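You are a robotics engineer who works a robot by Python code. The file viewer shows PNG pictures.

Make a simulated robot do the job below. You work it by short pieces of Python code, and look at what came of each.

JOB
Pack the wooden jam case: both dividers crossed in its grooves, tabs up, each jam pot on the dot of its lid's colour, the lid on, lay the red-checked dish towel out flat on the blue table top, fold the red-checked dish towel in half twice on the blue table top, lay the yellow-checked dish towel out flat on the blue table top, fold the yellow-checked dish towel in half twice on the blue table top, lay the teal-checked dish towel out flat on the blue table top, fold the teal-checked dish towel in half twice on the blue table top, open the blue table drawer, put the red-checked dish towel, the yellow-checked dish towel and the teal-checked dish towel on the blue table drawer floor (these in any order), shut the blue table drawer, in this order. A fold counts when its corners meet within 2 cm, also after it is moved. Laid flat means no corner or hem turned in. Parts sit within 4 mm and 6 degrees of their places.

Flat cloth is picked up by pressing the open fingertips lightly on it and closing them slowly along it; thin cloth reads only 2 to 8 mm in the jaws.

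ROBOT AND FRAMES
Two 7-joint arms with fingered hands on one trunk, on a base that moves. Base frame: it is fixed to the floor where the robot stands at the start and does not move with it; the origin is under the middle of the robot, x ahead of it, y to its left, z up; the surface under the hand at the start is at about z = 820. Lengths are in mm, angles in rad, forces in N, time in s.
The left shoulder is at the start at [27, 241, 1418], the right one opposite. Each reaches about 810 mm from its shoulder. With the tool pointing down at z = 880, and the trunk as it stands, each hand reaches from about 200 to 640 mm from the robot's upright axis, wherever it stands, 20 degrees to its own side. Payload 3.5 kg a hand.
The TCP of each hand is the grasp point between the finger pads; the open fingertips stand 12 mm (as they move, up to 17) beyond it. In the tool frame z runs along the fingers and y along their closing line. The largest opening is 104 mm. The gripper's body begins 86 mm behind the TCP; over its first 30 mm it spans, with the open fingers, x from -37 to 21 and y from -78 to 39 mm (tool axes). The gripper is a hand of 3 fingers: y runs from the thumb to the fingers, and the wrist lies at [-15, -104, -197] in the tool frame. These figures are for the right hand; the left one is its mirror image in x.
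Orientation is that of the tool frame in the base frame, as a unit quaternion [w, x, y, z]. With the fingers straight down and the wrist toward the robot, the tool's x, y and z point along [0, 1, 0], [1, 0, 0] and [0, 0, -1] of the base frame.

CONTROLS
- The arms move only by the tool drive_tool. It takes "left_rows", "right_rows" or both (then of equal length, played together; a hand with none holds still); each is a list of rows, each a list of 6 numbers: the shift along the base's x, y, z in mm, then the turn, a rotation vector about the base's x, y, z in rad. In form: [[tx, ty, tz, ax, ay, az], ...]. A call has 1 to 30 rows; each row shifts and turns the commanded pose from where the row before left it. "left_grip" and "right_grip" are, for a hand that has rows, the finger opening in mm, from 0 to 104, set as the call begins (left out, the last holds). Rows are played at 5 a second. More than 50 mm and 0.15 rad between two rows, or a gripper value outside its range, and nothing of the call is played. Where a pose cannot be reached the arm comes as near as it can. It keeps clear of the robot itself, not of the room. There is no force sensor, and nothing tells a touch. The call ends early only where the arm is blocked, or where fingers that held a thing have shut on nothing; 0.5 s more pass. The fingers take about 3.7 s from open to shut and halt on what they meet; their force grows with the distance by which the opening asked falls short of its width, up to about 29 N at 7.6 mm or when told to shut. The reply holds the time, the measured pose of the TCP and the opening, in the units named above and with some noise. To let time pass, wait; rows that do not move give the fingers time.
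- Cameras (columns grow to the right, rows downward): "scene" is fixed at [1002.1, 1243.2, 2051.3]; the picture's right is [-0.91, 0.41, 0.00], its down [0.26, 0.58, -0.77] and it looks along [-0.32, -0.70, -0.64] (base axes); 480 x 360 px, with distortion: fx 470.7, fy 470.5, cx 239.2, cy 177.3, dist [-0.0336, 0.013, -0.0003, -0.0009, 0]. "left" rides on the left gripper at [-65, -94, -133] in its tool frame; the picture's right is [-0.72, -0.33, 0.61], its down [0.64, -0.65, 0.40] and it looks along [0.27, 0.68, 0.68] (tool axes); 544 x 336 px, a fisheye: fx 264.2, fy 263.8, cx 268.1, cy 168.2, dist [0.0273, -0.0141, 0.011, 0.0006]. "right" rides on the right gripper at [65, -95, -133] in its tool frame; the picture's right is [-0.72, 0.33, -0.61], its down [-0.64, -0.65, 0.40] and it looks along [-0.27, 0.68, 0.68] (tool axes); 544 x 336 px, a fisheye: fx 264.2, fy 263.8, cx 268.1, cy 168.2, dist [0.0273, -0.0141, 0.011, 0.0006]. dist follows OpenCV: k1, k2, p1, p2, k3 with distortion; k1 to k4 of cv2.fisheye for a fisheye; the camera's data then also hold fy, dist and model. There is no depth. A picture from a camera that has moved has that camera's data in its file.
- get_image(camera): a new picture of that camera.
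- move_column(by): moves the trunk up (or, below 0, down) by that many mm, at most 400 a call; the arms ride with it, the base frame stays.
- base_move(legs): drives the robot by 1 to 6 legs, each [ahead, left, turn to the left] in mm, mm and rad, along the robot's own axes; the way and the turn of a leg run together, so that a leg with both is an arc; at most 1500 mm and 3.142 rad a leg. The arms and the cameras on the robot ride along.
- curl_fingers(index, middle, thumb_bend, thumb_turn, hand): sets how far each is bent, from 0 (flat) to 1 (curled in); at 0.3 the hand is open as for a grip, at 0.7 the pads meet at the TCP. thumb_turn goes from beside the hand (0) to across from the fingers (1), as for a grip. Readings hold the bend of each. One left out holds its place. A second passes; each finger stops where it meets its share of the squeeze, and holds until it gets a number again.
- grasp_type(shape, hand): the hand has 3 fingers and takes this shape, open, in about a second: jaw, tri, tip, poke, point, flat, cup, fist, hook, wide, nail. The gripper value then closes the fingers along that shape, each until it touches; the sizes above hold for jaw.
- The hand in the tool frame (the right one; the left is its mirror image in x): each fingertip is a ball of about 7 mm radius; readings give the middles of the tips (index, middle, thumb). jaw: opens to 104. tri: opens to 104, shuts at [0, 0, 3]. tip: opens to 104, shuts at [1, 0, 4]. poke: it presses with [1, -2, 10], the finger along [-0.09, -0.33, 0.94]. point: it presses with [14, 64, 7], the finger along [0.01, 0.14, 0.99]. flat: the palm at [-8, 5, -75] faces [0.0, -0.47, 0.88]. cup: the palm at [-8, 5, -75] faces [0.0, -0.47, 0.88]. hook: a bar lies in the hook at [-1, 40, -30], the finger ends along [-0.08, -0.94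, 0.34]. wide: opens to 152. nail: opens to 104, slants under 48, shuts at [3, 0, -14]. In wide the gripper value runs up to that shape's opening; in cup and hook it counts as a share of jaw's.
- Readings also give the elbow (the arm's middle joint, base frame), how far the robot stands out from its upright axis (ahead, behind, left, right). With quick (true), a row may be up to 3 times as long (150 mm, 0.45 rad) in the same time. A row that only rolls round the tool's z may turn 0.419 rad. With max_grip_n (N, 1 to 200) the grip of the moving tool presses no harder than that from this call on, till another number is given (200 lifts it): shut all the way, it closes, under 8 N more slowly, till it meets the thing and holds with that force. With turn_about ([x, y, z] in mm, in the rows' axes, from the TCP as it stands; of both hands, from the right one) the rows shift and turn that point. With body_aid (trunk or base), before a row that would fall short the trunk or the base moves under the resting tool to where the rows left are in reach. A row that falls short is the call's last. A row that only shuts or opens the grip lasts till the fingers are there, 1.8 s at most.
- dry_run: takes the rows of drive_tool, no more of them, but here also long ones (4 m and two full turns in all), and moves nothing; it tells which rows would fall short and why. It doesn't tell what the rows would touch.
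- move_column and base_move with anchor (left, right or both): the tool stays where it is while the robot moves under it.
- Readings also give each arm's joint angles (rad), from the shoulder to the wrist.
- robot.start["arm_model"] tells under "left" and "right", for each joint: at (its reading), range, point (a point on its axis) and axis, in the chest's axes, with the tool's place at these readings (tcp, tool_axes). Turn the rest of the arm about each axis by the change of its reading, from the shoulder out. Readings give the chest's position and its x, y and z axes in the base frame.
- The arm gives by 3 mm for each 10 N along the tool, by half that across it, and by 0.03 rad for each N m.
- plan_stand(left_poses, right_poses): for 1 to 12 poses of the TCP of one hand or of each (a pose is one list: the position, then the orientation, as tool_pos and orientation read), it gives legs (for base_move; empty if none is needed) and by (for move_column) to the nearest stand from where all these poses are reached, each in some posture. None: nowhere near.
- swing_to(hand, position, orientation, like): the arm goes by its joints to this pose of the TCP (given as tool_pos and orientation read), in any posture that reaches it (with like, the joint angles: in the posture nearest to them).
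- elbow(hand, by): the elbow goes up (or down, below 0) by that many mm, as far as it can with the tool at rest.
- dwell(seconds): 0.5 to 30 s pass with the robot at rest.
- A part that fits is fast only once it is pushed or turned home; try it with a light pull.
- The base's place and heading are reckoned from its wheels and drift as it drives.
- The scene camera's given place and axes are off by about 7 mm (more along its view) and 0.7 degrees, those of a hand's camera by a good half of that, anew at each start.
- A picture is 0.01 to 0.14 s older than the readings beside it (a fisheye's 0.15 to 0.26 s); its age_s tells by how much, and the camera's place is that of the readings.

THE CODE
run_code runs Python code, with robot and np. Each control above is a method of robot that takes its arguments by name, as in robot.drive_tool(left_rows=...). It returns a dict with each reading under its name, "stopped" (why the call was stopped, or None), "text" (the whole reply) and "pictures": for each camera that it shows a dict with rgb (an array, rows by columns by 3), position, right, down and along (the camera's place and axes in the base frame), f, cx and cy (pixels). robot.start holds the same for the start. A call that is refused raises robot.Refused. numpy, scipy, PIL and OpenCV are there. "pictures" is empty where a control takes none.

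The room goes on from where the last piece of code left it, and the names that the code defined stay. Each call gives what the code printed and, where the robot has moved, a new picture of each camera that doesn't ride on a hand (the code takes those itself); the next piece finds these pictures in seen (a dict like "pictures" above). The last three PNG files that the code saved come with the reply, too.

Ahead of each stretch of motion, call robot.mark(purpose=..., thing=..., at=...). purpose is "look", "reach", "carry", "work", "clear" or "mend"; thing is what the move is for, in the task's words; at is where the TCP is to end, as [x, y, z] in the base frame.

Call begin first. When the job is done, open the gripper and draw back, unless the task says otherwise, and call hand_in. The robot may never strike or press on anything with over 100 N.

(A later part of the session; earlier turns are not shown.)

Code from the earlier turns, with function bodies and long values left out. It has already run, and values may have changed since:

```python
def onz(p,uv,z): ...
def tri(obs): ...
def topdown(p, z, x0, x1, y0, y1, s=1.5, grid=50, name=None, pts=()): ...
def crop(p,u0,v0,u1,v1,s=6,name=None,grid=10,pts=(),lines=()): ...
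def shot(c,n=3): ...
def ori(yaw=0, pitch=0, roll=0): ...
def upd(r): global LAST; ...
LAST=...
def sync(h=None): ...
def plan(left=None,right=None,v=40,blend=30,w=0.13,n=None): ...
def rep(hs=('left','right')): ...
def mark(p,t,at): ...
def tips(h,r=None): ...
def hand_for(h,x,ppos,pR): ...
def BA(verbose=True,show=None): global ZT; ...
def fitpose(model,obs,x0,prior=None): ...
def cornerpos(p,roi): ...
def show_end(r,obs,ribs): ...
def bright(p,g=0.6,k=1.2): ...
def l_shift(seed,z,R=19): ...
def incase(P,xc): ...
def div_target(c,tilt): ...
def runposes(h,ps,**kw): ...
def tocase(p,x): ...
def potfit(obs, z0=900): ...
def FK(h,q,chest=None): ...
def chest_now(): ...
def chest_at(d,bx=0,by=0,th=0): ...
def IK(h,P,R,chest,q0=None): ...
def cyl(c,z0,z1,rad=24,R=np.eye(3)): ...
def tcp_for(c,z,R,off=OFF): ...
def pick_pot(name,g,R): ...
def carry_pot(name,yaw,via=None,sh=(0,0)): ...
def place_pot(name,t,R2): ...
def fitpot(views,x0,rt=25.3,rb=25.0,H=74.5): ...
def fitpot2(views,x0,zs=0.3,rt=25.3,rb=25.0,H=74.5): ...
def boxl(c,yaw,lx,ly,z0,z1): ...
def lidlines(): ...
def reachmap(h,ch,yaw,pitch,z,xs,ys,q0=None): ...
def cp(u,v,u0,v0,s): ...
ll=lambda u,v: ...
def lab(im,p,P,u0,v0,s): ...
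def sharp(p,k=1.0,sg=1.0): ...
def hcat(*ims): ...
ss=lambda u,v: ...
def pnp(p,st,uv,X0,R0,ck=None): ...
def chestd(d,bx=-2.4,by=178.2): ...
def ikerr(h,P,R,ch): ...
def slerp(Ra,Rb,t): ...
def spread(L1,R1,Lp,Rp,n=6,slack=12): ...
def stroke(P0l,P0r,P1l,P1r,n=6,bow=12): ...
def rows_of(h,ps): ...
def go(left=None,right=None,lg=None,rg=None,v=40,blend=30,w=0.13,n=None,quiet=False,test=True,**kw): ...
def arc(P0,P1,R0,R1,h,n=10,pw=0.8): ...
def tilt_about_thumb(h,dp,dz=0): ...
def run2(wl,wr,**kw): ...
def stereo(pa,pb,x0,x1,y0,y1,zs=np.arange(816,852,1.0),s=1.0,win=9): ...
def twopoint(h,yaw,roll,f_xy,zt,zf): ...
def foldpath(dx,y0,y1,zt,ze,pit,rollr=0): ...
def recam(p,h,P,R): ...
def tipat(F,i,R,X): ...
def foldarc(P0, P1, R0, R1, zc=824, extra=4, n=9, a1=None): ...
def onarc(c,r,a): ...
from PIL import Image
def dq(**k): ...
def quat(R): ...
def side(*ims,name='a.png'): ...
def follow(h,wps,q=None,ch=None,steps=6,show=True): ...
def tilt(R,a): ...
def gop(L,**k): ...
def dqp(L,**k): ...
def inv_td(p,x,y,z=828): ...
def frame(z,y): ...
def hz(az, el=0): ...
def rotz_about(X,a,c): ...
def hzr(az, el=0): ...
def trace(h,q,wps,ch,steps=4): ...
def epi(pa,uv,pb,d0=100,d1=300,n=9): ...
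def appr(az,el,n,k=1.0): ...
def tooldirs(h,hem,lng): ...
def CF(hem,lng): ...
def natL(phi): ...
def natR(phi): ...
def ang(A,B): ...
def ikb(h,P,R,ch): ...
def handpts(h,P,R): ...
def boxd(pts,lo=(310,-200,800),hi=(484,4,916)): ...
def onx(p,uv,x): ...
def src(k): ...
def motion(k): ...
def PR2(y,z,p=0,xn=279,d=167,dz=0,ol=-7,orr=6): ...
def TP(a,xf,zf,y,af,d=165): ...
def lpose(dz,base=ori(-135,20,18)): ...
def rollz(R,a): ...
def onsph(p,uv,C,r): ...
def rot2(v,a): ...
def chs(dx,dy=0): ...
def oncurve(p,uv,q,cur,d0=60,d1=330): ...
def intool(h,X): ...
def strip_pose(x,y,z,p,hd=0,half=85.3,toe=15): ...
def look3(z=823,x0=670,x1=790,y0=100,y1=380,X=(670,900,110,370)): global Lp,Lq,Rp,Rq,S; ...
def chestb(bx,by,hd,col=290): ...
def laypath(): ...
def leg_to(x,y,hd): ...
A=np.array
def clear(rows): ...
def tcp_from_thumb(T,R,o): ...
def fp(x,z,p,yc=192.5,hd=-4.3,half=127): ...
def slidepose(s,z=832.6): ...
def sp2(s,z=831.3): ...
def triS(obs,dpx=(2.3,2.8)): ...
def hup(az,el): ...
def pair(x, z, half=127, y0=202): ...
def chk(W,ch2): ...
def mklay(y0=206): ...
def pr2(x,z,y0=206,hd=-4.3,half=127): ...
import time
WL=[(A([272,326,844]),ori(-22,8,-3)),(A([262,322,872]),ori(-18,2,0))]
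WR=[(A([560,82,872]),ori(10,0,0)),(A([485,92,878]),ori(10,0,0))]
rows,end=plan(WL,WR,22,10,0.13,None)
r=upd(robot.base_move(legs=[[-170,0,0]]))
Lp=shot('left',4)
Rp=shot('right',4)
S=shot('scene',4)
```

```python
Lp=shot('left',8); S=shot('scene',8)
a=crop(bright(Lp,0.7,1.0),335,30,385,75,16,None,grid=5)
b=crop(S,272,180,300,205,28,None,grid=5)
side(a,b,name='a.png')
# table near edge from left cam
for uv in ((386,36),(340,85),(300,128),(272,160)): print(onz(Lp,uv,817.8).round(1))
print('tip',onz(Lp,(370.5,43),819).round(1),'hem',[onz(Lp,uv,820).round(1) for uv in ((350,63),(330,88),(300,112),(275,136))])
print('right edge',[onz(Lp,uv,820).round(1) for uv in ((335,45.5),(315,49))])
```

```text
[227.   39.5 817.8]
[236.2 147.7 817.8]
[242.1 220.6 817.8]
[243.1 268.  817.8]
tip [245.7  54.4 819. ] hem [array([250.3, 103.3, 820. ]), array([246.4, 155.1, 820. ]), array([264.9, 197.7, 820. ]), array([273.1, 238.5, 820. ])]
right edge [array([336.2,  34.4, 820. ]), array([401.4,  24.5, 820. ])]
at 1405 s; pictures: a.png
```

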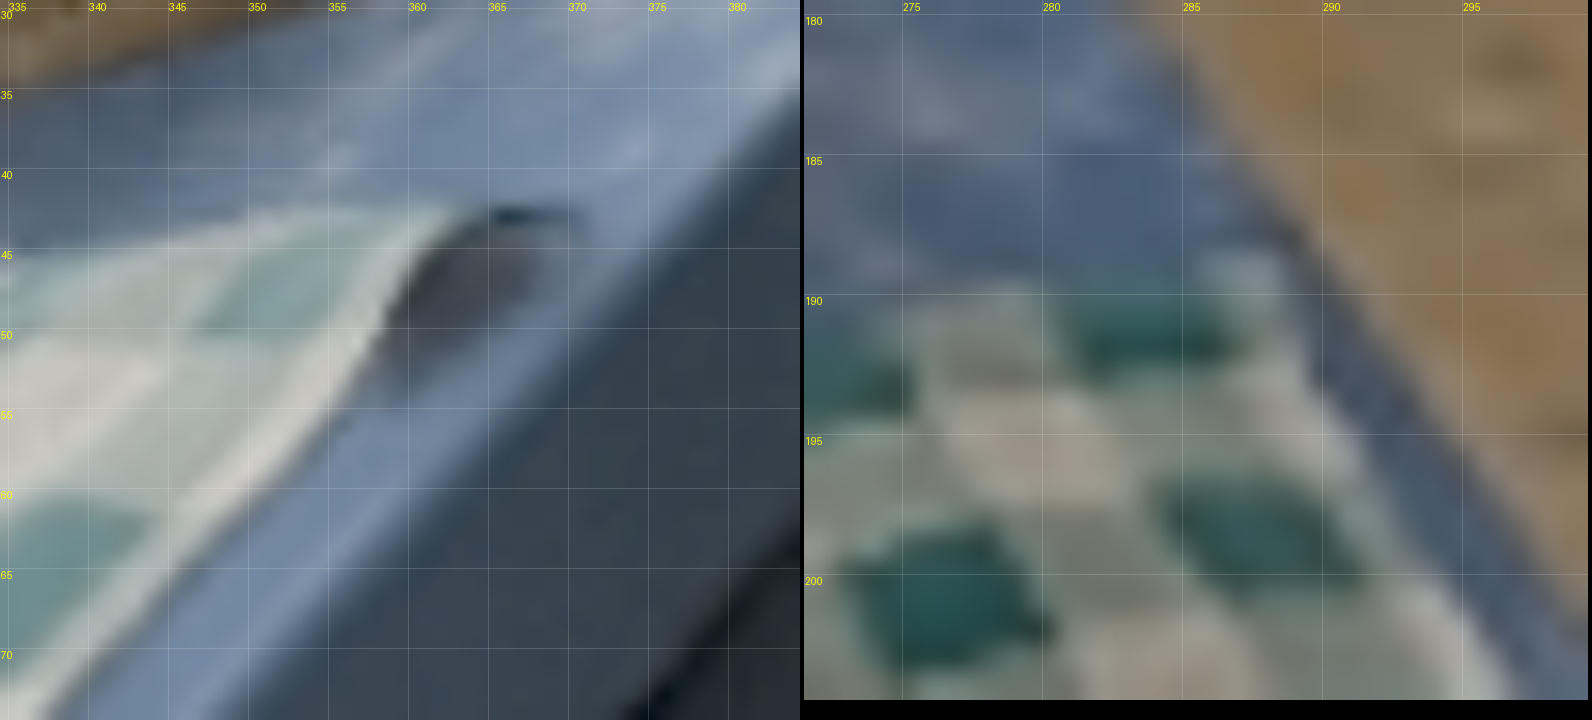

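```python
mark('work','teal-checked dish towel',[272,52,831])
WL=[(A([200,308,866]),ori(-20,10,-2)),(A([300,300,866]),ori(-15,0,0)),(A([332,296,856]),ori(-15,0,0))]
WR=[(A([370,76,856]),ori(10,0,0)),(A([295,72,856]),ori(10,0,0)),(A([275,68,843]),ori(10,0,0))]
rows,end=plan(WL,WR,35,15,0.13,None); print(clear(rows))
r=go(left=WL,right=WR,v=35,blend=15,lg=20,rg=20)
Lp=shot('left',4); Rp=shot('right',4)
crop(bright(Lp,0.8,1.0),200,0,544,200,4,'l.png',grid=20)
crop(bright(Rp,0.8,1.0),100,120,400,336,5,'r.png',grid=20,pts=[A([*tips('right')[2][:2],820]),A([245.7,54.4,819])])
print(tips('right'))
```

```text
([23, 29, 36, 36, 45, 46, 40, 37], [208, 172, 143, 135, 123, 95, 100, 107])
t 1406.7 rows 8 stopped None
left [332.5 295.9 855.5] [-15.1   0.2   0. ] w 20.8 err [ 0.5 -0.1 -0.5] [-0.  -0.2 -0.1] q [1.14, 0.46, -0.84, 1.53, 0.66, -1.33, 0.48] elb [25.0, 506.0, 976.0]
right [275.1  68.1 842.3] [10.2  0.2 -0. ] w 21.0 err [ 0.1  0.1 -0.7] [ 0.  -0.2  0.2] q [1.47, 0.52, -1.46, 1.74, 0.73, -1.25, 1.12] elb [49.0, -215.0, 1046.0]
[[290.91  76.85 838.25]
 [293.91  60.21 837.95]
 [256.58  64.35 839.15]]
at 1407 s; pictures: scene, l.png, r.png
```

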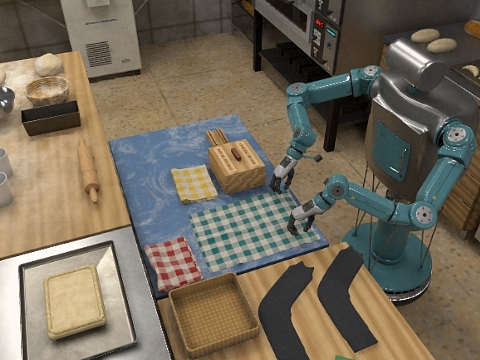

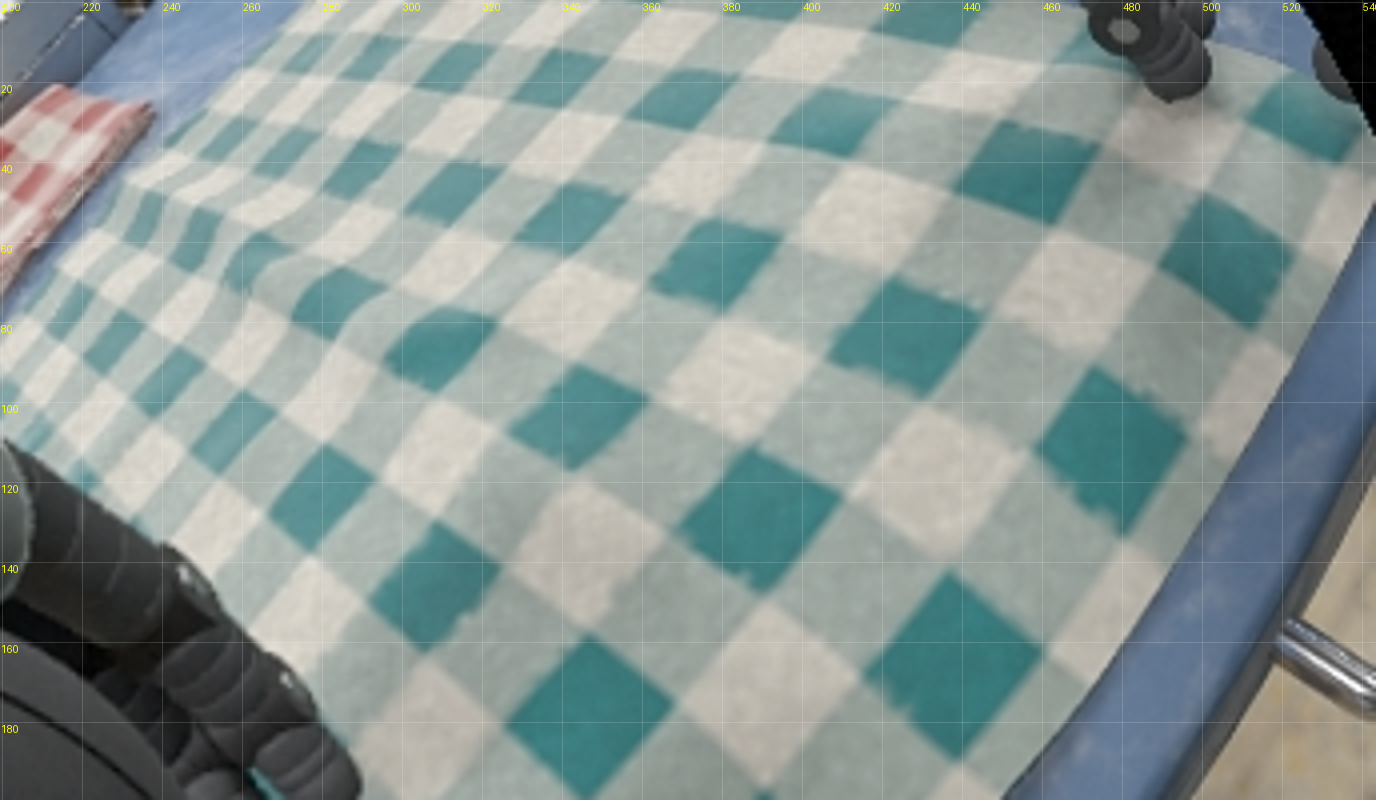

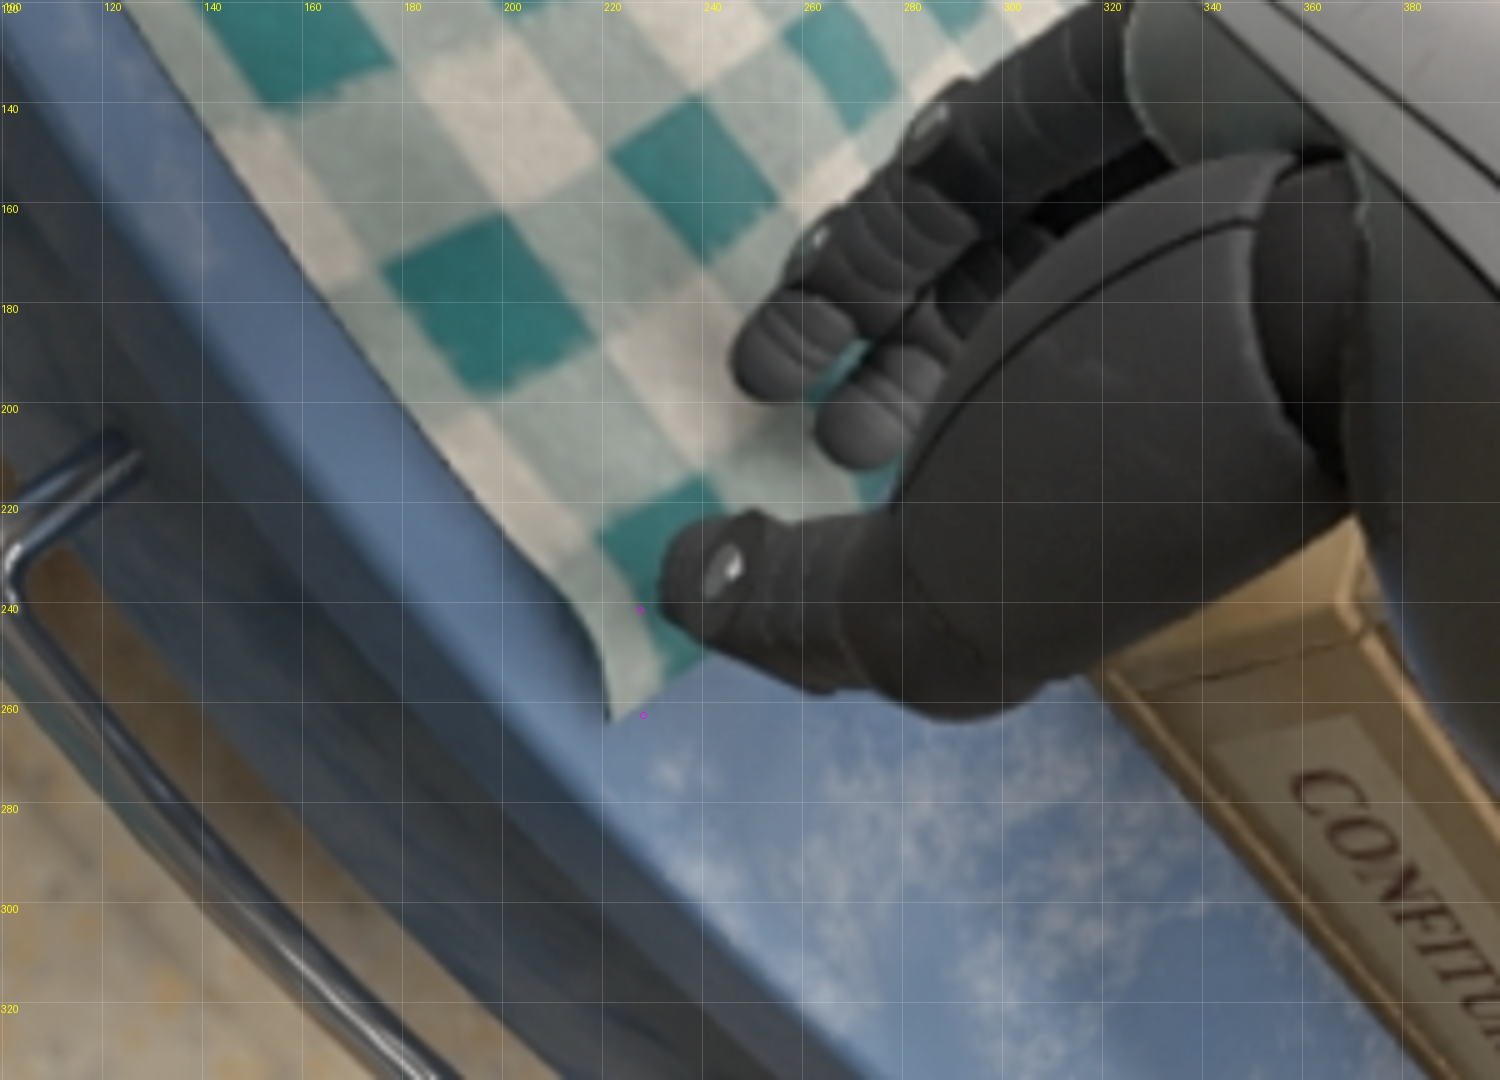

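```python
r=go(right=[(A([272,69,830.5]),ori(10,0,0)),(A([271,64,830.5]),ori(10,0,0))],v=6,blend=1.5)
mark('clear','teal-checked dish towel',[312,80,852])
r=go(right=[(A([272,64,848]),ori(10,0,0)),(A([296,76,856]),ori(10,0,0))],v=14,blend=6)
time.sleep(2.0)
Lp=shot('left',4); Rp=shot('right',4); S=shot('scene',4)
crop(bright(Rp,0.8,1.0),60,100,400,336,4,'r.png',grid=20)
topdown(S,818,200,750,0,420,2,name='t.png')
```

```text
t 1408.2 rows 5 stopped None
right [271.4  65.1 832.3] [10.2  0.3  0.1] w 20.2 err [0.4 1.1 1.8] [ 0.2 -0.3  0.2] q [1.45, 0.54, -1.47, 1.76, 0.71, -1.24, 1.13] elb [45.0, -219.0, 1041.0]
t 1409.6 rows 5 stopped None
right [296.2  75.8 855.3] [10.1  0.2 -0. ] w 19.5 err [ 0.2 -0.2 -0.7] [ 0.  -0.2  0.1] q [1.51, 0.47, -1.46, 1.64, 0.78, -1.24, 1.07] elb [57.0, -201.0, 1056.0]
at 1410 s; pictures: scene, r.png, t.png
```

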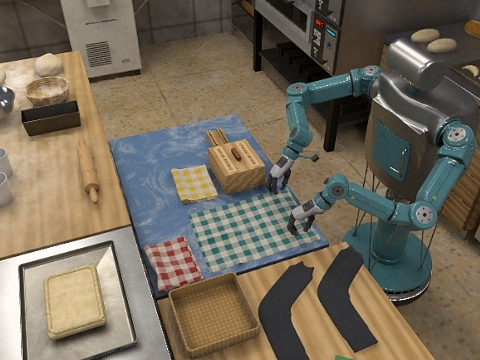

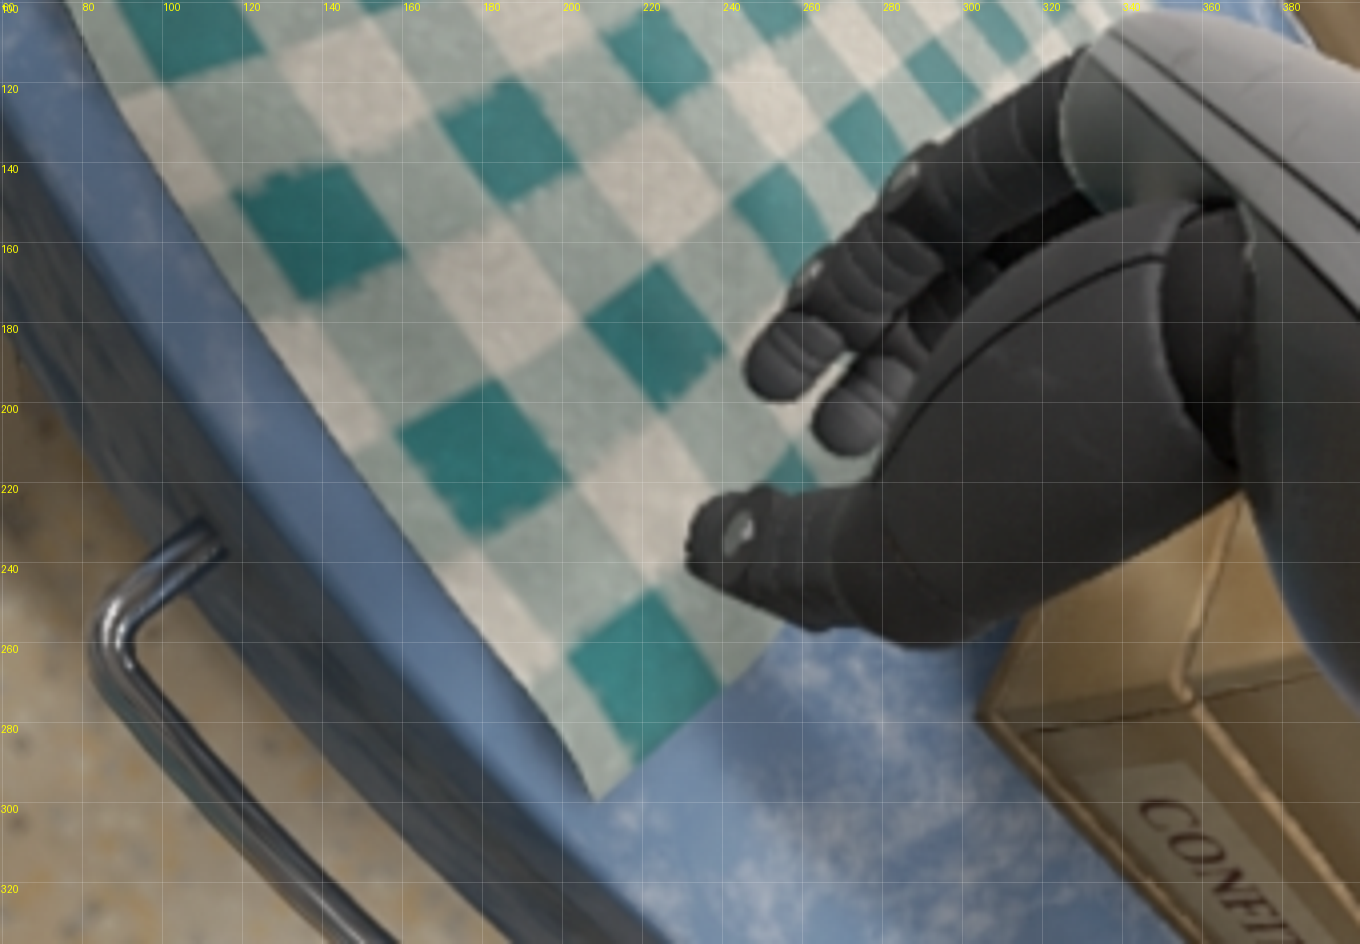

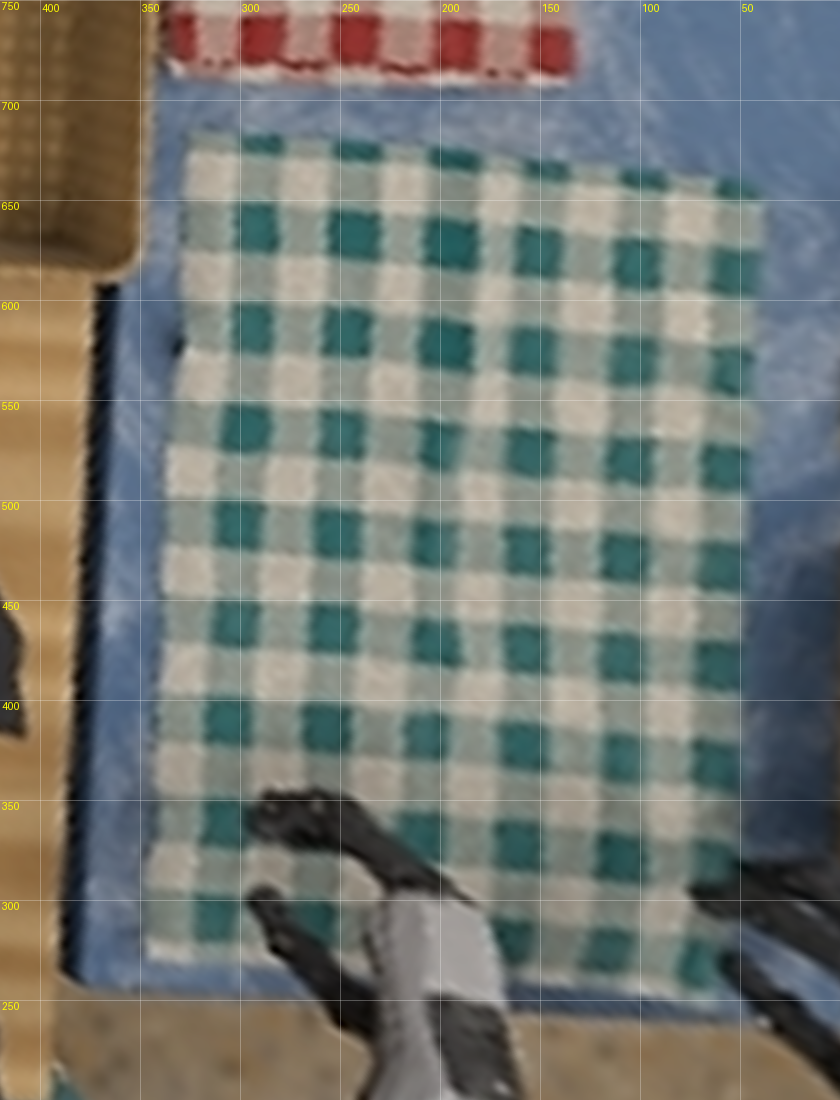

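```python
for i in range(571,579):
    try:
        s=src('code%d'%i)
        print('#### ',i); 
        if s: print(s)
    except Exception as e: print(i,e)
side(topdown(Lp,820,200,420,20,360,2.4),topdown(Rp,820,200,420,20,360,2.4),name='a.png')
```

```text
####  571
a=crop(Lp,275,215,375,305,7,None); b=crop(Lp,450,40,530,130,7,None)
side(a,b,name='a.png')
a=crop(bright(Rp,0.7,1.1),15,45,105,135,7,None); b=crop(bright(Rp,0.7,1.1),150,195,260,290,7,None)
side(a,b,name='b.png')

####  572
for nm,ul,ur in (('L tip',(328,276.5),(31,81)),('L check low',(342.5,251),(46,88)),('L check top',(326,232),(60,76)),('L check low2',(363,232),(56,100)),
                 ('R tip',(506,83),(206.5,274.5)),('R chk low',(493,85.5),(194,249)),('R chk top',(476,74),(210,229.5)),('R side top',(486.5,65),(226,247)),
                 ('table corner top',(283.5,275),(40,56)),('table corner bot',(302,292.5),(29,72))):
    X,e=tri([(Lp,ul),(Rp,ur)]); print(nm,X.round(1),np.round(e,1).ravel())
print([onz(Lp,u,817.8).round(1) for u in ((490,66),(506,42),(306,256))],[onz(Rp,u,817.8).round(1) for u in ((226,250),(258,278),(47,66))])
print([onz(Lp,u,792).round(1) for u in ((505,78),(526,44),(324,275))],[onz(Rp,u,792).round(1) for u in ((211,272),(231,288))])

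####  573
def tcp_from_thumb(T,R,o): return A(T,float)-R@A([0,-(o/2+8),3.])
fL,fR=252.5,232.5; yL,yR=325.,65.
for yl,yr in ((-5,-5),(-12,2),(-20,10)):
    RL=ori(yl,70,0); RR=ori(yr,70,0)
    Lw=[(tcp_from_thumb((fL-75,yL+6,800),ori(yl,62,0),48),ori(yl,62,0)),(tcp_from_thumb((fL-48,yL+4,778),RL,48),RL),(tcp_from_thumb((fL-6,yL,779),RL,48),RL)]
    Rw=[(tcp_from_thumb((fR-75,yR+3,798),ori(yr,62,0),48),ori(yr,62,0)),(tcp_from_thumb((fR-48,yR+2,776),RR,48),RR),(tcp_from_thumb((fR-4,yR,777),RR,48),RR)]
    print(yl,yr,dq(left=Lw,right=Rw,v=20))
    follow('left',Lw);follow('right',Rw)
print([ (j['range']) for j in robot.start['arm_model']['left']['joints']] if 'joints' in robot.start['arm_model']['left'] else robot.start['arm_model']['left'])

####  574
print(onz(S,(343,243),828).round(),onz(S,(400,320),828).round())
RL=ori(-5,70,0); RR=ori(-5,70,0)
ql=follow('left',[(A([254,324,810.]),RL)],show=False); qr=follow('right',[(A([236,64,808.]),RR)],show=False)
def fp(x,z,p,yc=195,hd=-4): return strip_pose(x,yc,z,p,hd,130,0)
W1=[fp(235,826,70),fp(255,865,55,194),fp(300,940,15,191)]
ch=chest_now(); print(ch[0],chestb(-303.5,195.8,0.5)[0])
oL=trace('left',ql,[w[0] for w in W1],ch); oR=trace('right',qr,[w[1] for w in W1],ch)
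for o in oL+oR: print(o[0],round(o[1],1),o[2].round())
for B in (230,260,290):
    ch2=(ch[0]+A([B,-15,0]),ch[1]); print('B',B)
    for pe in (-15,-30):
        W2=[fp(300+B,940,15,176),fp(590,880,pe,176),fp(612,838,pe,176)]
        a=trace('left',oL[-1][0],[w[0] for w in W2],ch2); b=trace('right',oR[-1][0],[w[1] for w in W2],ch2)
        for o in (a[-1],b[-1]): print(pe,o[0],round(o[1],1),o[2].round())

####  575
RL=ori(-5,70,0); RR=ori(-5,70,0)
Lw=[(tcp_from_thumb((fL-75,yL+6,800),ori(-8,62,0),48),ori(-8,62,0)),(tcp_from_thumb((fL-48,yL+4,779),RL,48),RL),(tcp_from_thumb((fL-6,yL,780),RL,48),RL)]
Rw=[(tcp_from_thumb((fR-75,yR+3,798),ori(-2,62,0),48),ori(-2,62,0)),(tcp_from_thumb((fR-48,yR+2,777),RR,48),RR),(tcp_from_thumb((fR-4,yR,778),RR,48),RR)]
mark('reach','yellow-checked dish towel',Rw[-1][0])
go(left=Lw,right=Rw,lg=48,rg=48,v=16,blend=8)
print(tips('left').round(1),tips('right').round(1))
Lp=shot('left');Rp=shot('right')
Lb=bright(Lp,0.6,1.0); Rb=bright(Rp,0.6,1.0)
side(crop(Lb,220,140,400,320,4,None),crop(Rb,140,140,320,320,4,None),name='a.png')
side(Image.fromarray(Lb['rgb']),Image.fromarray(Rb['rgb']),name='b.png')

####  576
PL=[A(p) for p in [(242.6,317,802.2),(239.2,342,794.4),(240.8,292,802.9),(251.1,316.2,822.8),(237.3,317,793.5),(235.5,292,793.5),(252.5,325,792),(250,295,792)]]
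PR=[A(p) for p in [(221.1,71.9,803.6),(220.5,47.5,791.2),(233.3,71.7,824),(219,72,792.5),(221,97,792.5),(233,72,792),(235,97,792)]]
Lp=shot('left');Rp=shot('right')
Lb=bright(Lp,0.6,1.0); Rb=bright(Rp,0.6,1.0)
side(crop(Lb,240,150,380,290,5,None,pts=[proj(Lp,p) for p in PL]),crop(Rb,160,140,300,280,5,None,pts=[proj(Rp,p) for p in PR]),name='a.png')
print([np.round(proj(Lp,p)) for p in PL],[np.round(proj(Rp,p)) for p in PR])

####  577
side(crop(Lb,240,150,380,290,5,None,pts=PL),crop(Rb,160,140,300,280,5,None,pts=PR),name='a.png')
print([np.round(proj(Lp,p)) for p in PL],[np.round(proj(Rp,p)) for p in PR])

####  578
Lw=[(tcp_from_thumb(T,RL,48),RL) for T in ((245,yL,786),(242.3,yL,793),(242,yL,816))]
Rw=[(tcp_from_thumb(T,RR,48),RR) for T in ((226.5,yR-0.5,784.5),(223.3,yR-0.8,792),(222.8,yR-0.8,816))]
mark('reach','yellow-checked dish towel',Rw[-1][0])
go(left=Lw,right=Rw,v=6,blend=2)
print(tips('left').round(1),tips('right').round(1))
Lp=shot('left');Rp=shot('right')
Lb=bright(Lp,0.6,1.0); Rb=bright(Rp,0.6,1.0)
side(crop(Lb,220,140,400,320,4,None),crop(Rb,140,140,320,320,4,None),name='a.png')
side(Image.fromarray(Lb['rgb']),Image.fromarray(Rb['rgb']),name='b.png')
at 1410 s; pictures: a.png
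```

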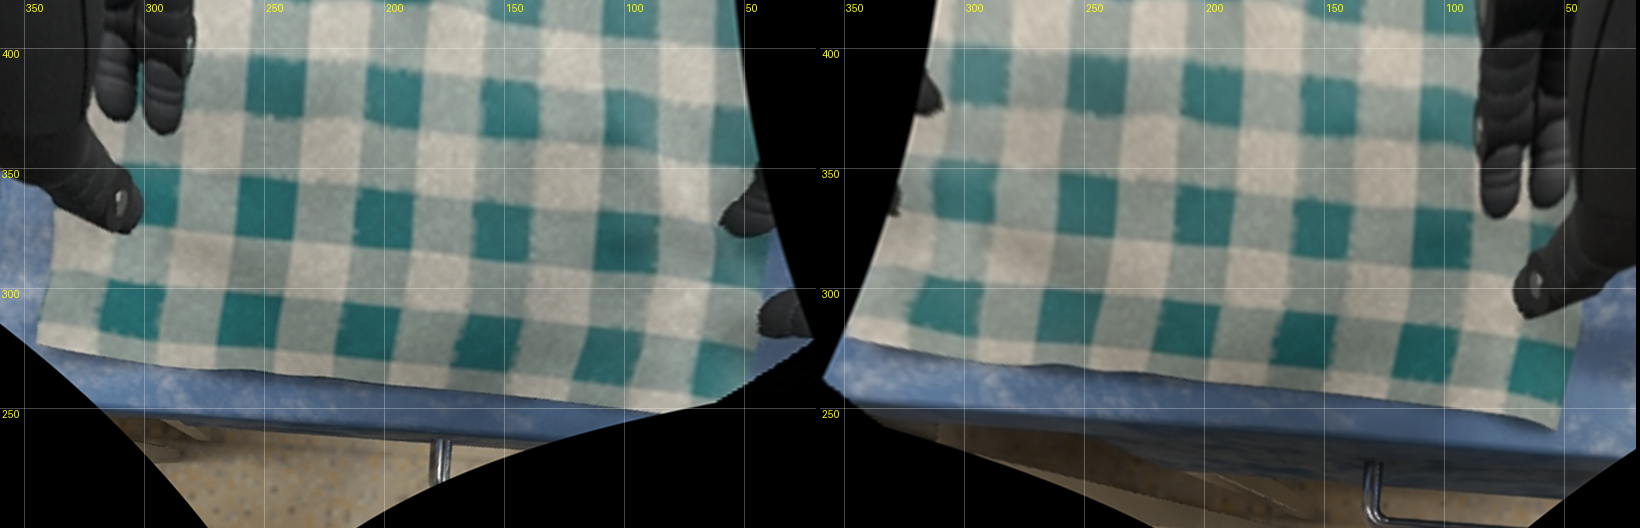

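```python
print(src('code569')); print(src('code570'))
r=upd(robot.dwell(seconds=1.5))
mark('reach','teal-checked dish towel',[312,82,829.5])
go(left=[(A([332,300,838]),ori(-15,0,0))],right=[(A([312,82,838]),ori(10,0,0))],v=14,quiet=True)
go(left=[(A([332,300,829.3]),ori(-15,0,0))],right=[(A([312,82,829.3]),ori(10,0,0))],v=6)
mark('work','teal-checked dish towel',[270,82,829.5])
go(left=[(A([285,302,829.3]),ori(-14.2,0,0))],right=[(A([270,83,829.3]),ori(10.8,0,0))],v=8)
Lp=shot('left',4); Rp=shot('right',4); S=shot('scene',4)
side(topdown(Lp,820,180,420,20,360,2.4),topdown(Rp,820,180,420,20,360,2.4),name='a.png')
topdown(S,820,180,750,0,420,2,name='t.png')
```

```text
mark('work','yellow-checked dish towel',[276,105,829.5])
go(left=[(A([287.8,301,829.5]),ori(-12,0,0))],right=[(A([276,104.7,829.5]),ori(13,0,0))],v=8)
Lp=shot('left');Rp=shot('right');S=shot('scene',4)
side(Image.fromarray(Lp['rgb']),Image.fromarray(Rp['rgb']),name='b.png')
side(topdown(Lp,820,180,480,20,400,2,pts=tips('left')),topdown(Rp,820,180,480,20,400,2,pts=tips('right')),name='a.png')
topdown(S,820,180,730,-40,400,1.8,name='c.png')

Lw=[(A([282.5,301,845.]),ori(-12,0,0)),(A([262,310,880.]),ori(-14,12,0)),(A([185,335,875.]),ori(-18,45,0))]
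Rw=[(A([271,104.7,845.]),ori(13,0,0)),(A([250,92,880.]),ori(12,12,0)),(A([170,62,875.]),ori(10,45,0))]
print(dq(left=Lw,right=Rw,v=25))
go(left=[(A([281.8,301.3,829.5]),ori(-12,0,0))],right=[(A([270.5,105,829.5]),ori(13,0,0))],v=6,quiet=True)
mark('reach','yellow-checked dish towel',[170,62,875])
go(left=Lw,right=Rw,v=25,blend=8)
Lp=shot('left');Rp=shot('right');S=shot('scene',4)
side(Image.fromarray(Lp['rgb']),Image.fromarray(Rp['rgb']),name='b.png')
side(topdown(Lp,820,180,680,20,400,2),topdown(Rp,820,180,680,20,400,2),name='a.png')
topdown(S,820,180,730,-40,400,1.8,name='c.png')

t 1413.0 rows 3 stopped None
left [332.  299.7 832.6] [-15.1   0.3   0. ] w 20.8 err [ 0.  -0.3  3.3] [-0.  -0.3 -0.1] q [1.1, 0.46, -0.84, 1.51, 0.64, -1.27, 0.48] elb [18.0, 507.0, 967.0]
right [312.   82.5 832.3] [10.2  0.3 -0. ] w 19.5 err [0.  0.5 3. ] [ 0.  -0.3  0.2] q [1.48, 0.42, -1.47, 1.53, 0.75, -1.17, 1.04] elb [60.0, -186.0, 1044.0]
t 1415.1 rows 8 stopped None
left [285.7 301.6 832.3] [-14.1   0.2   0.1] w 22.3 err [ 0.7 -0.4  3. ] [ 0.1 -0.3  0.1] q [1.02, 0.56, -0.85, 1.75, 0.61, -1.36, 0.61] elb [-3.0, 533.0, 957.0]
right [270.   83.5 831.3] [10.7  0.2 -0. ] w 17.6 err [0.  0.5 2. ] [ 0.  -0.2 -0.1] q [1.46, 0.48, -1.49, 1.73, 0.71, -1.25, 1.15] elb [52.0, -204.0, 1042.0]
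at 1417 s; pictures: scene, a.png, t.png
```

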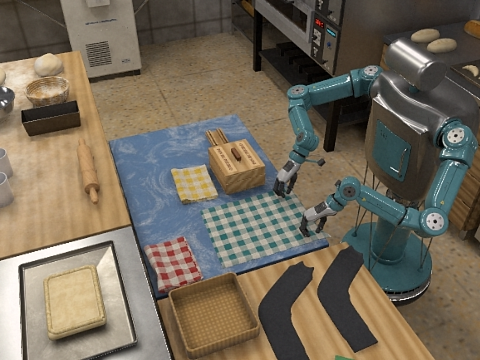

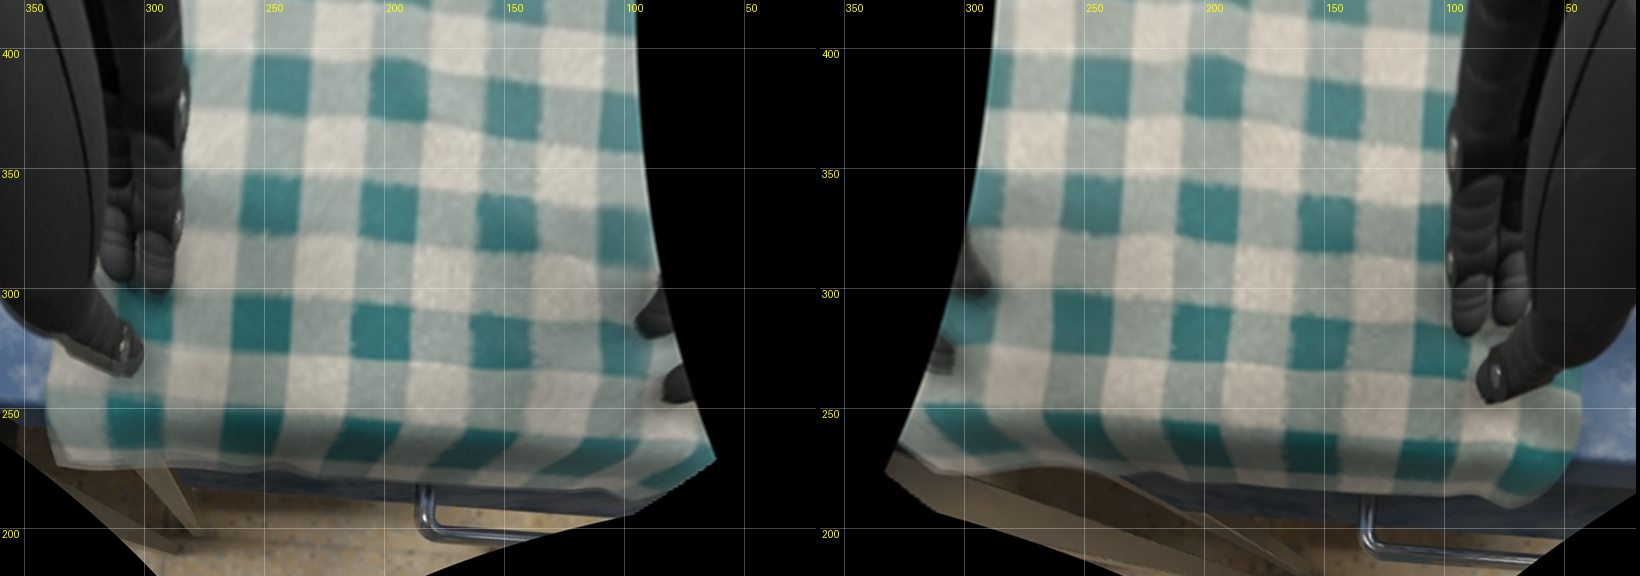

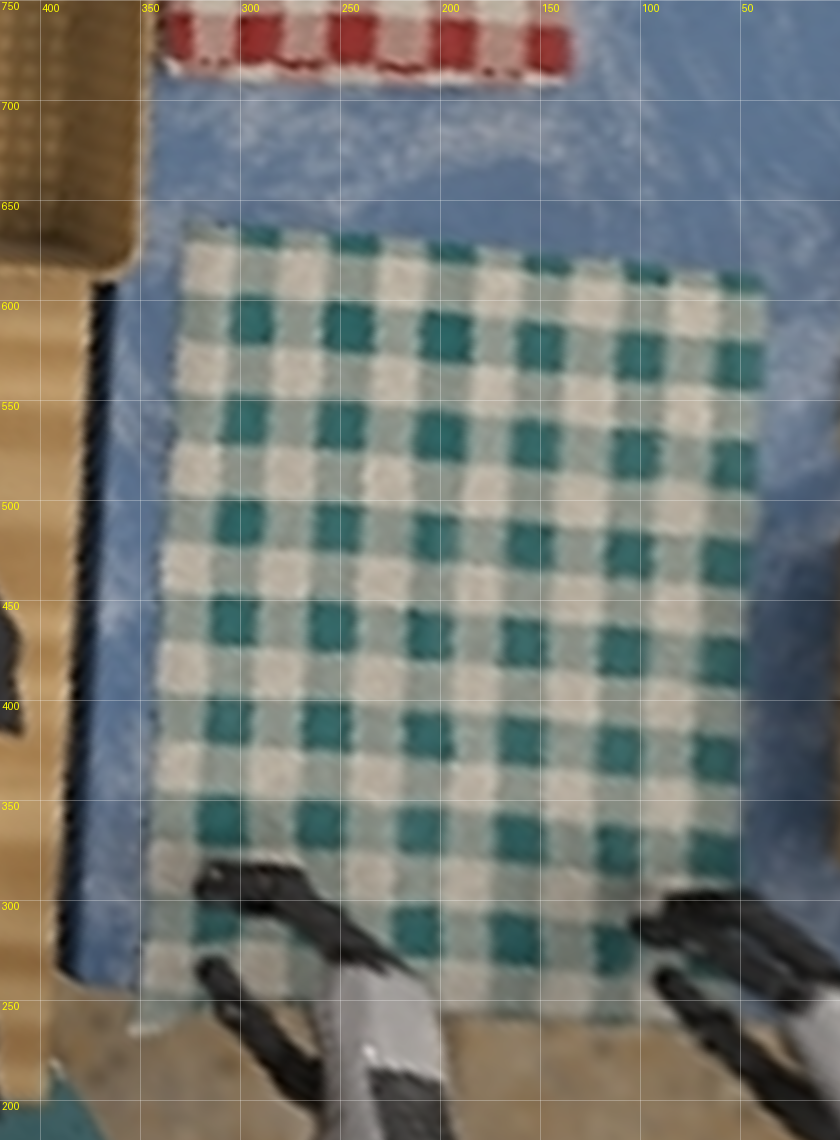

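```python
Lw=[(A([285,302,845.]),ori(-14,0,0)),(A([262,310,880.]),ori(-14,12,0)),(A([185,335,875.]),ori(-18,45,0))]
Rw=[(A([270,83,845.]),ori(11,0,0)),(A([250,80,880.]),ori(11,12,0)),(A([170,62,875.]),ori(10,45,0))]
mark('reach','teal-checked dish towel',[170,62,875])
go(left=Lw,right=Rw,v=25,blend=8)
Lp=shot('left',5);Rp=shot('right',5);S=shot('scene',4)
side(Image.fromarray(Lp['rgb']),Image.fromarray(Rp['rgb']),name='c.png')
a=crop(Lp,275,215,375,305,7,None); b=crop(Lp,450,40,530,130,7,None)
side(a,b,name='a.png')
a=crop(bright(Rp,0.7,1.1),15,45,105,135,7,None); b=crop(bright(Rp,0.7,1.1),150,195,260,290,7,None)
side(a,b,name='b.png')
```

```text
t 1419.1 rows 9 stopped None
left [184.9 334.7 874.6] [-17.8  45.   -0.1] w 21.0 err [-0.1 -0.3 -0.4] [-0.1 -0.   0.1] q [0.14, 0.92, -0.53, 2.37, -0.46, -0.65, 1.18] elb [-200.0, 624.0, 929.0]
right [169.9  62.5 874.5] [ 9.8 44.7  0.2] w 21.2 err [-0.1  0.5 -0.5] [ 0.1  0.3 -0. ] q [1.15, 0.72, -1.76, 2.36, -0.61, -1.53, 1.63] elb [-19.0, -266.0, 978.0]
at 1419 s; pictures: scene, c.png, a.png, b.png
```

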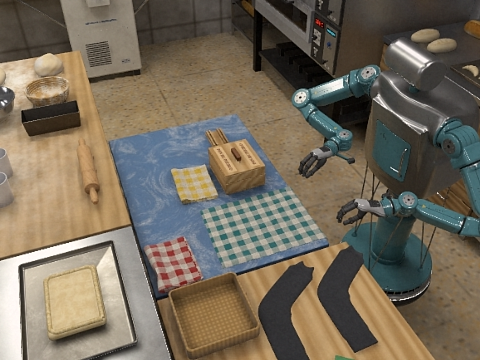

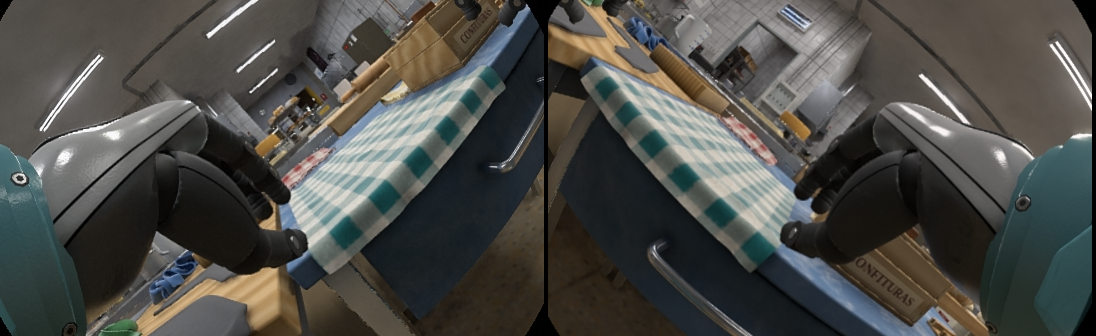

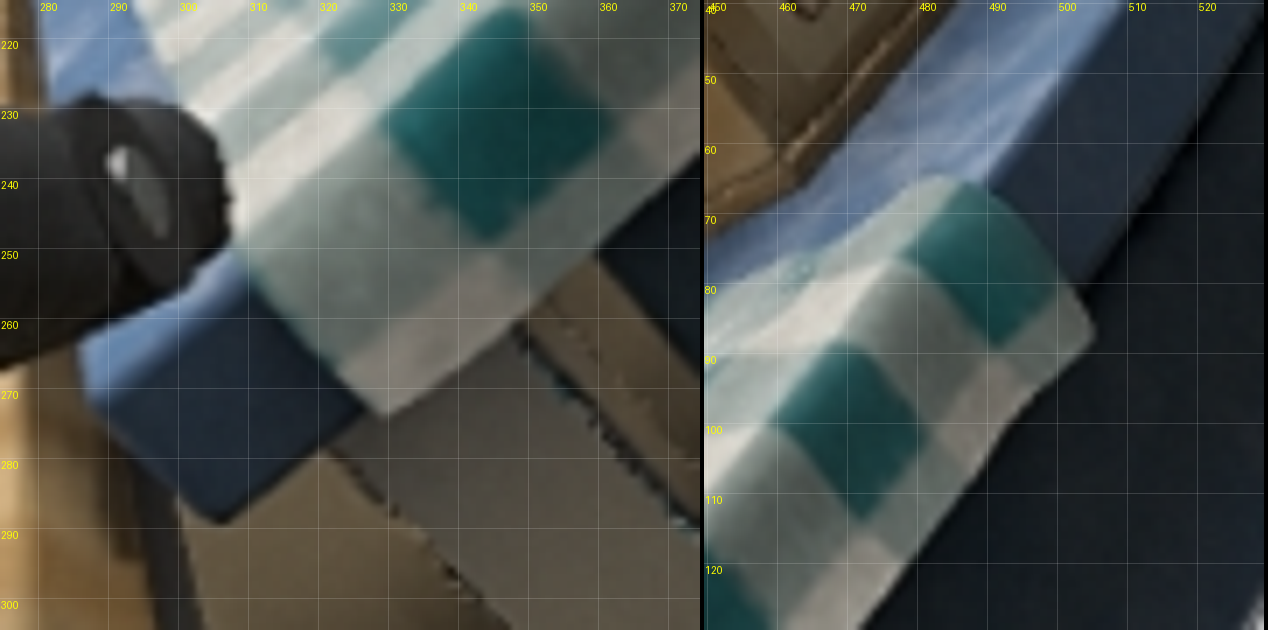

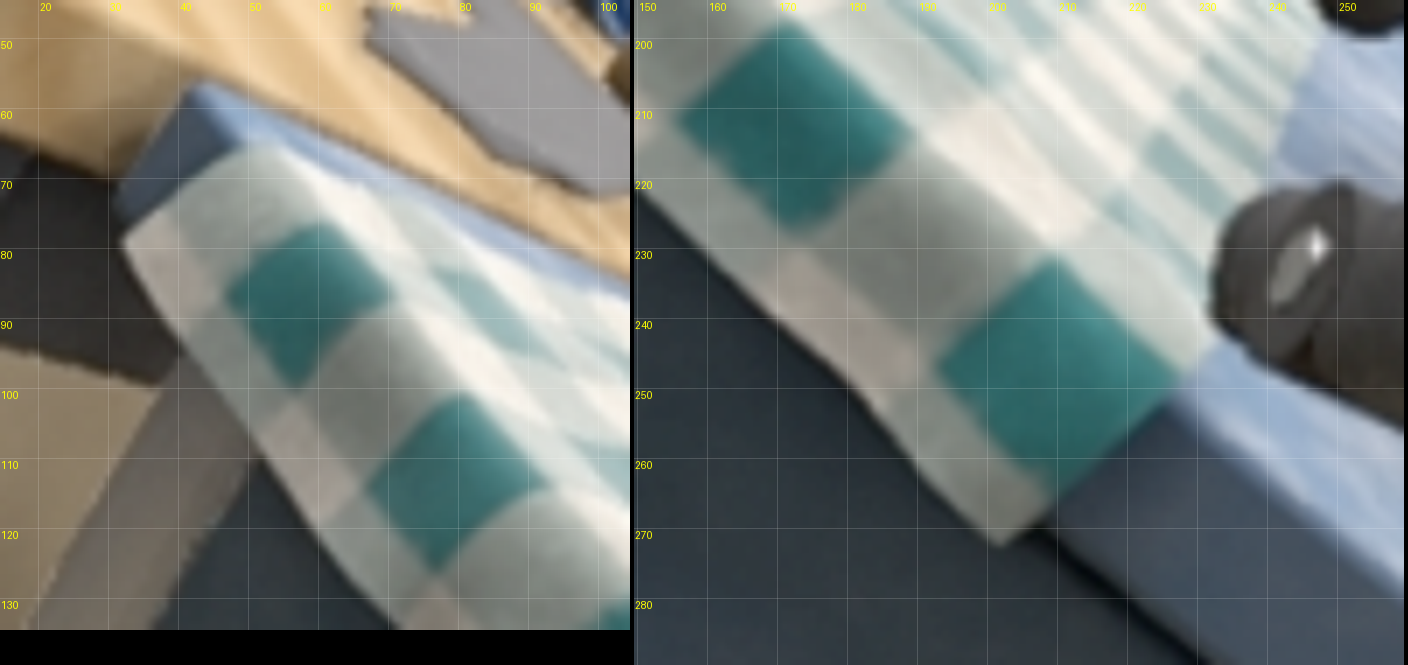

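```python
for nm,ul,ur in (('L tip',(329.5,274),(32,79)),('L check low',(344.5,249),(46.5,87)),('L check top',(329,232),(60,76.5)),('L check low2',(362.5,232),(56.5,100)),
                 ('R tip',(505.5,87.5),(201.7,272.5)),('R chk low',(491.5,89.5),(192.5,247)),('R chk top',(477,76),(210,231)),('R side top',(485.5,65.5),(227.5,248.5)),('R hem',(494,98),(180,250)),
                 ('table corner top',(287,271),(42,57.5)),('table corner bot',(305.5,289.5),(31,72))):
    X,e=tri([(Lp,ul),(Rp,ur)]); print(nm,X.round(1),np.round(e,1).ravel())
print([onz(Lp,u,817.8).round(1) for u in ((490,66),(508,41),(309,255))],[onz(Rp,u,817.8).round(1) for u in ((226,251),(258,278),(47,66))])
print([onz(Lp,u,792).round(1) for u in ((504,79),(528,42),(326,273))],[onz(Rp,u,792).round(1) for u in ((209,270),(231,288))])
print(LAST['robot x, y, heading'])
```

```text
L tip [236.7 339.2 796.7] [ 0.1  0.1  0.1 -0. ]
L check low [240.4 314.4 803.4] [ 0.1  0.1  0.1 -0.1]
L check top [250.  314.1 821.6] [ 0.5  0.6  0.5 -0.4]
L check low2 [242.7 291.8 802.2] [ 0.2  0.2  0.1 -0.1]
R tip [222.7  50.8 789. ] [ 0.2  0.2  0.2 -0.3]
R chk low [226.   72.9 801.9] [ 0.   0.   0.  -0.1]
R chk top [235.7  69.8 822.2] [ 0.2  0.2  0.2 -0.2]
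R side top [233.   46.7 821.6] [ 0.6  0.6  0.7 -0.8]
R hem [223.7  79.8 793.2] [ 0.7  0.6  0.7 -0.8]
table corner top [258.3 368.  816.9] [ 0.7  0.8  0.6 -0.5]
table corner bot [254.9 367.2 792.7] [-0.3 -0.4 -0.3  0.3]
[array([232.4,  40.5, 817.8]), array([229.6, -27.2, 817.8]), array([252.6, 341.8, 817.8])] [array([232.4,  46.2, 817.8]), array([228.1,   5.8, 817.8]), array([246.7, 339.8, 817.8])]
[array([232.8,  29.9, 792. ]), array([226.8, -71.9, 792. ]), array([253.4, 341.9, 792. ])] [array([230.2,  45.8, 792. ]), array([228.,  18., 792.])]
[-303.1, 151.0, -0.004]
at 1419 s; pictures: none, as the robot has not moved
```

```python
fL,fR=252.5,233.; yL,yR=321.,67.5
RL=ori(-5,70,0); RR=ori(-5,70,0)
Lw=[(tcp_from_thumb((fL-75,yL+6,800),ori(-8,62,0),48),ori(-8,62,0)),(tcp_from_thumb((fL-48,yL+4,779),RL,48),RL),(tcp_from_thumb((fL-6,yL,780),RL,48),RL)]
Rw=[(tcp_from_thumb((fR-75,yR+3,797),ori(-2,62,0),48),ori(-2,62,0)),(tcp_from_thumb((fR-48,yR+2,775.5),RR,48),RR),(tcp_from_thumb((fR-3.5,yR,776.5),RR,48),RR)]
mark('reach','teal-checked dish towel',Rw[-1][0])
go(left=Lw,right=Rw,lg=48,rg=48,v=16,blend=8)
print(tips('left').round(1),tips('right').round(1))
Lp=shot('left');Rp=shot('right')
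Lb=bright(Lp,0.6,1.0); Rb=bright(Rp,0.6,1.0)
PL=[A(p) for p in [(236.7,339.2,796.7),(240.4,314.4,803.4),(242.7,291.8,802.2),(250,314.1,821.6)]]
PR=[A(p) for p in [(222.7,50.8,789),(226,72.9,801.9),(235.7,69.8,822.2),(223.7,79.8,793.2)]]
side(crop(Lb,220,140,400,320,4,None,pts=PL),crop(Rb,140,140,320,320,4,None,pts=PR),name='a.png')
side(Image.fromarray(Lb['rgb']),Image.fromarray(Rb['rgb']),name='b.png')
```

```text
t 1421.7 rows 10 stopped None
left [254.6 320.2 810.3] [-4.7 69.8 -0.5] w 46.6 err [ 0.  -0.1 -0.8] [-0.1  0.2 -0.2] q [0.13, 0.35, -0.5, 1.7, -2.05, -0.58, 2.29] elb [-206.0, 484.0, 836.0]
right [237.1  67.8 806.7] [-4.3 69.8 -0.4] w 48.3 err [-0.5  1.  -0.9] [-0.1  0.2  0.3] q [0.88, 0.39, -1.7, 1.59, -1.19, -1.62, 1.93] elb [-37.0, -177.0, 896.0]
[[268.3 313.3 838.1]
 [270.1 329.8 837.6]
 [246.6 321.1 779.1]] [[251.9  73.3 834.4]
 [250.8  55.9 834.4]
 [229.2  68.6 776. ]]
at 1422 s; pictures: scene, a.png, b.png
```

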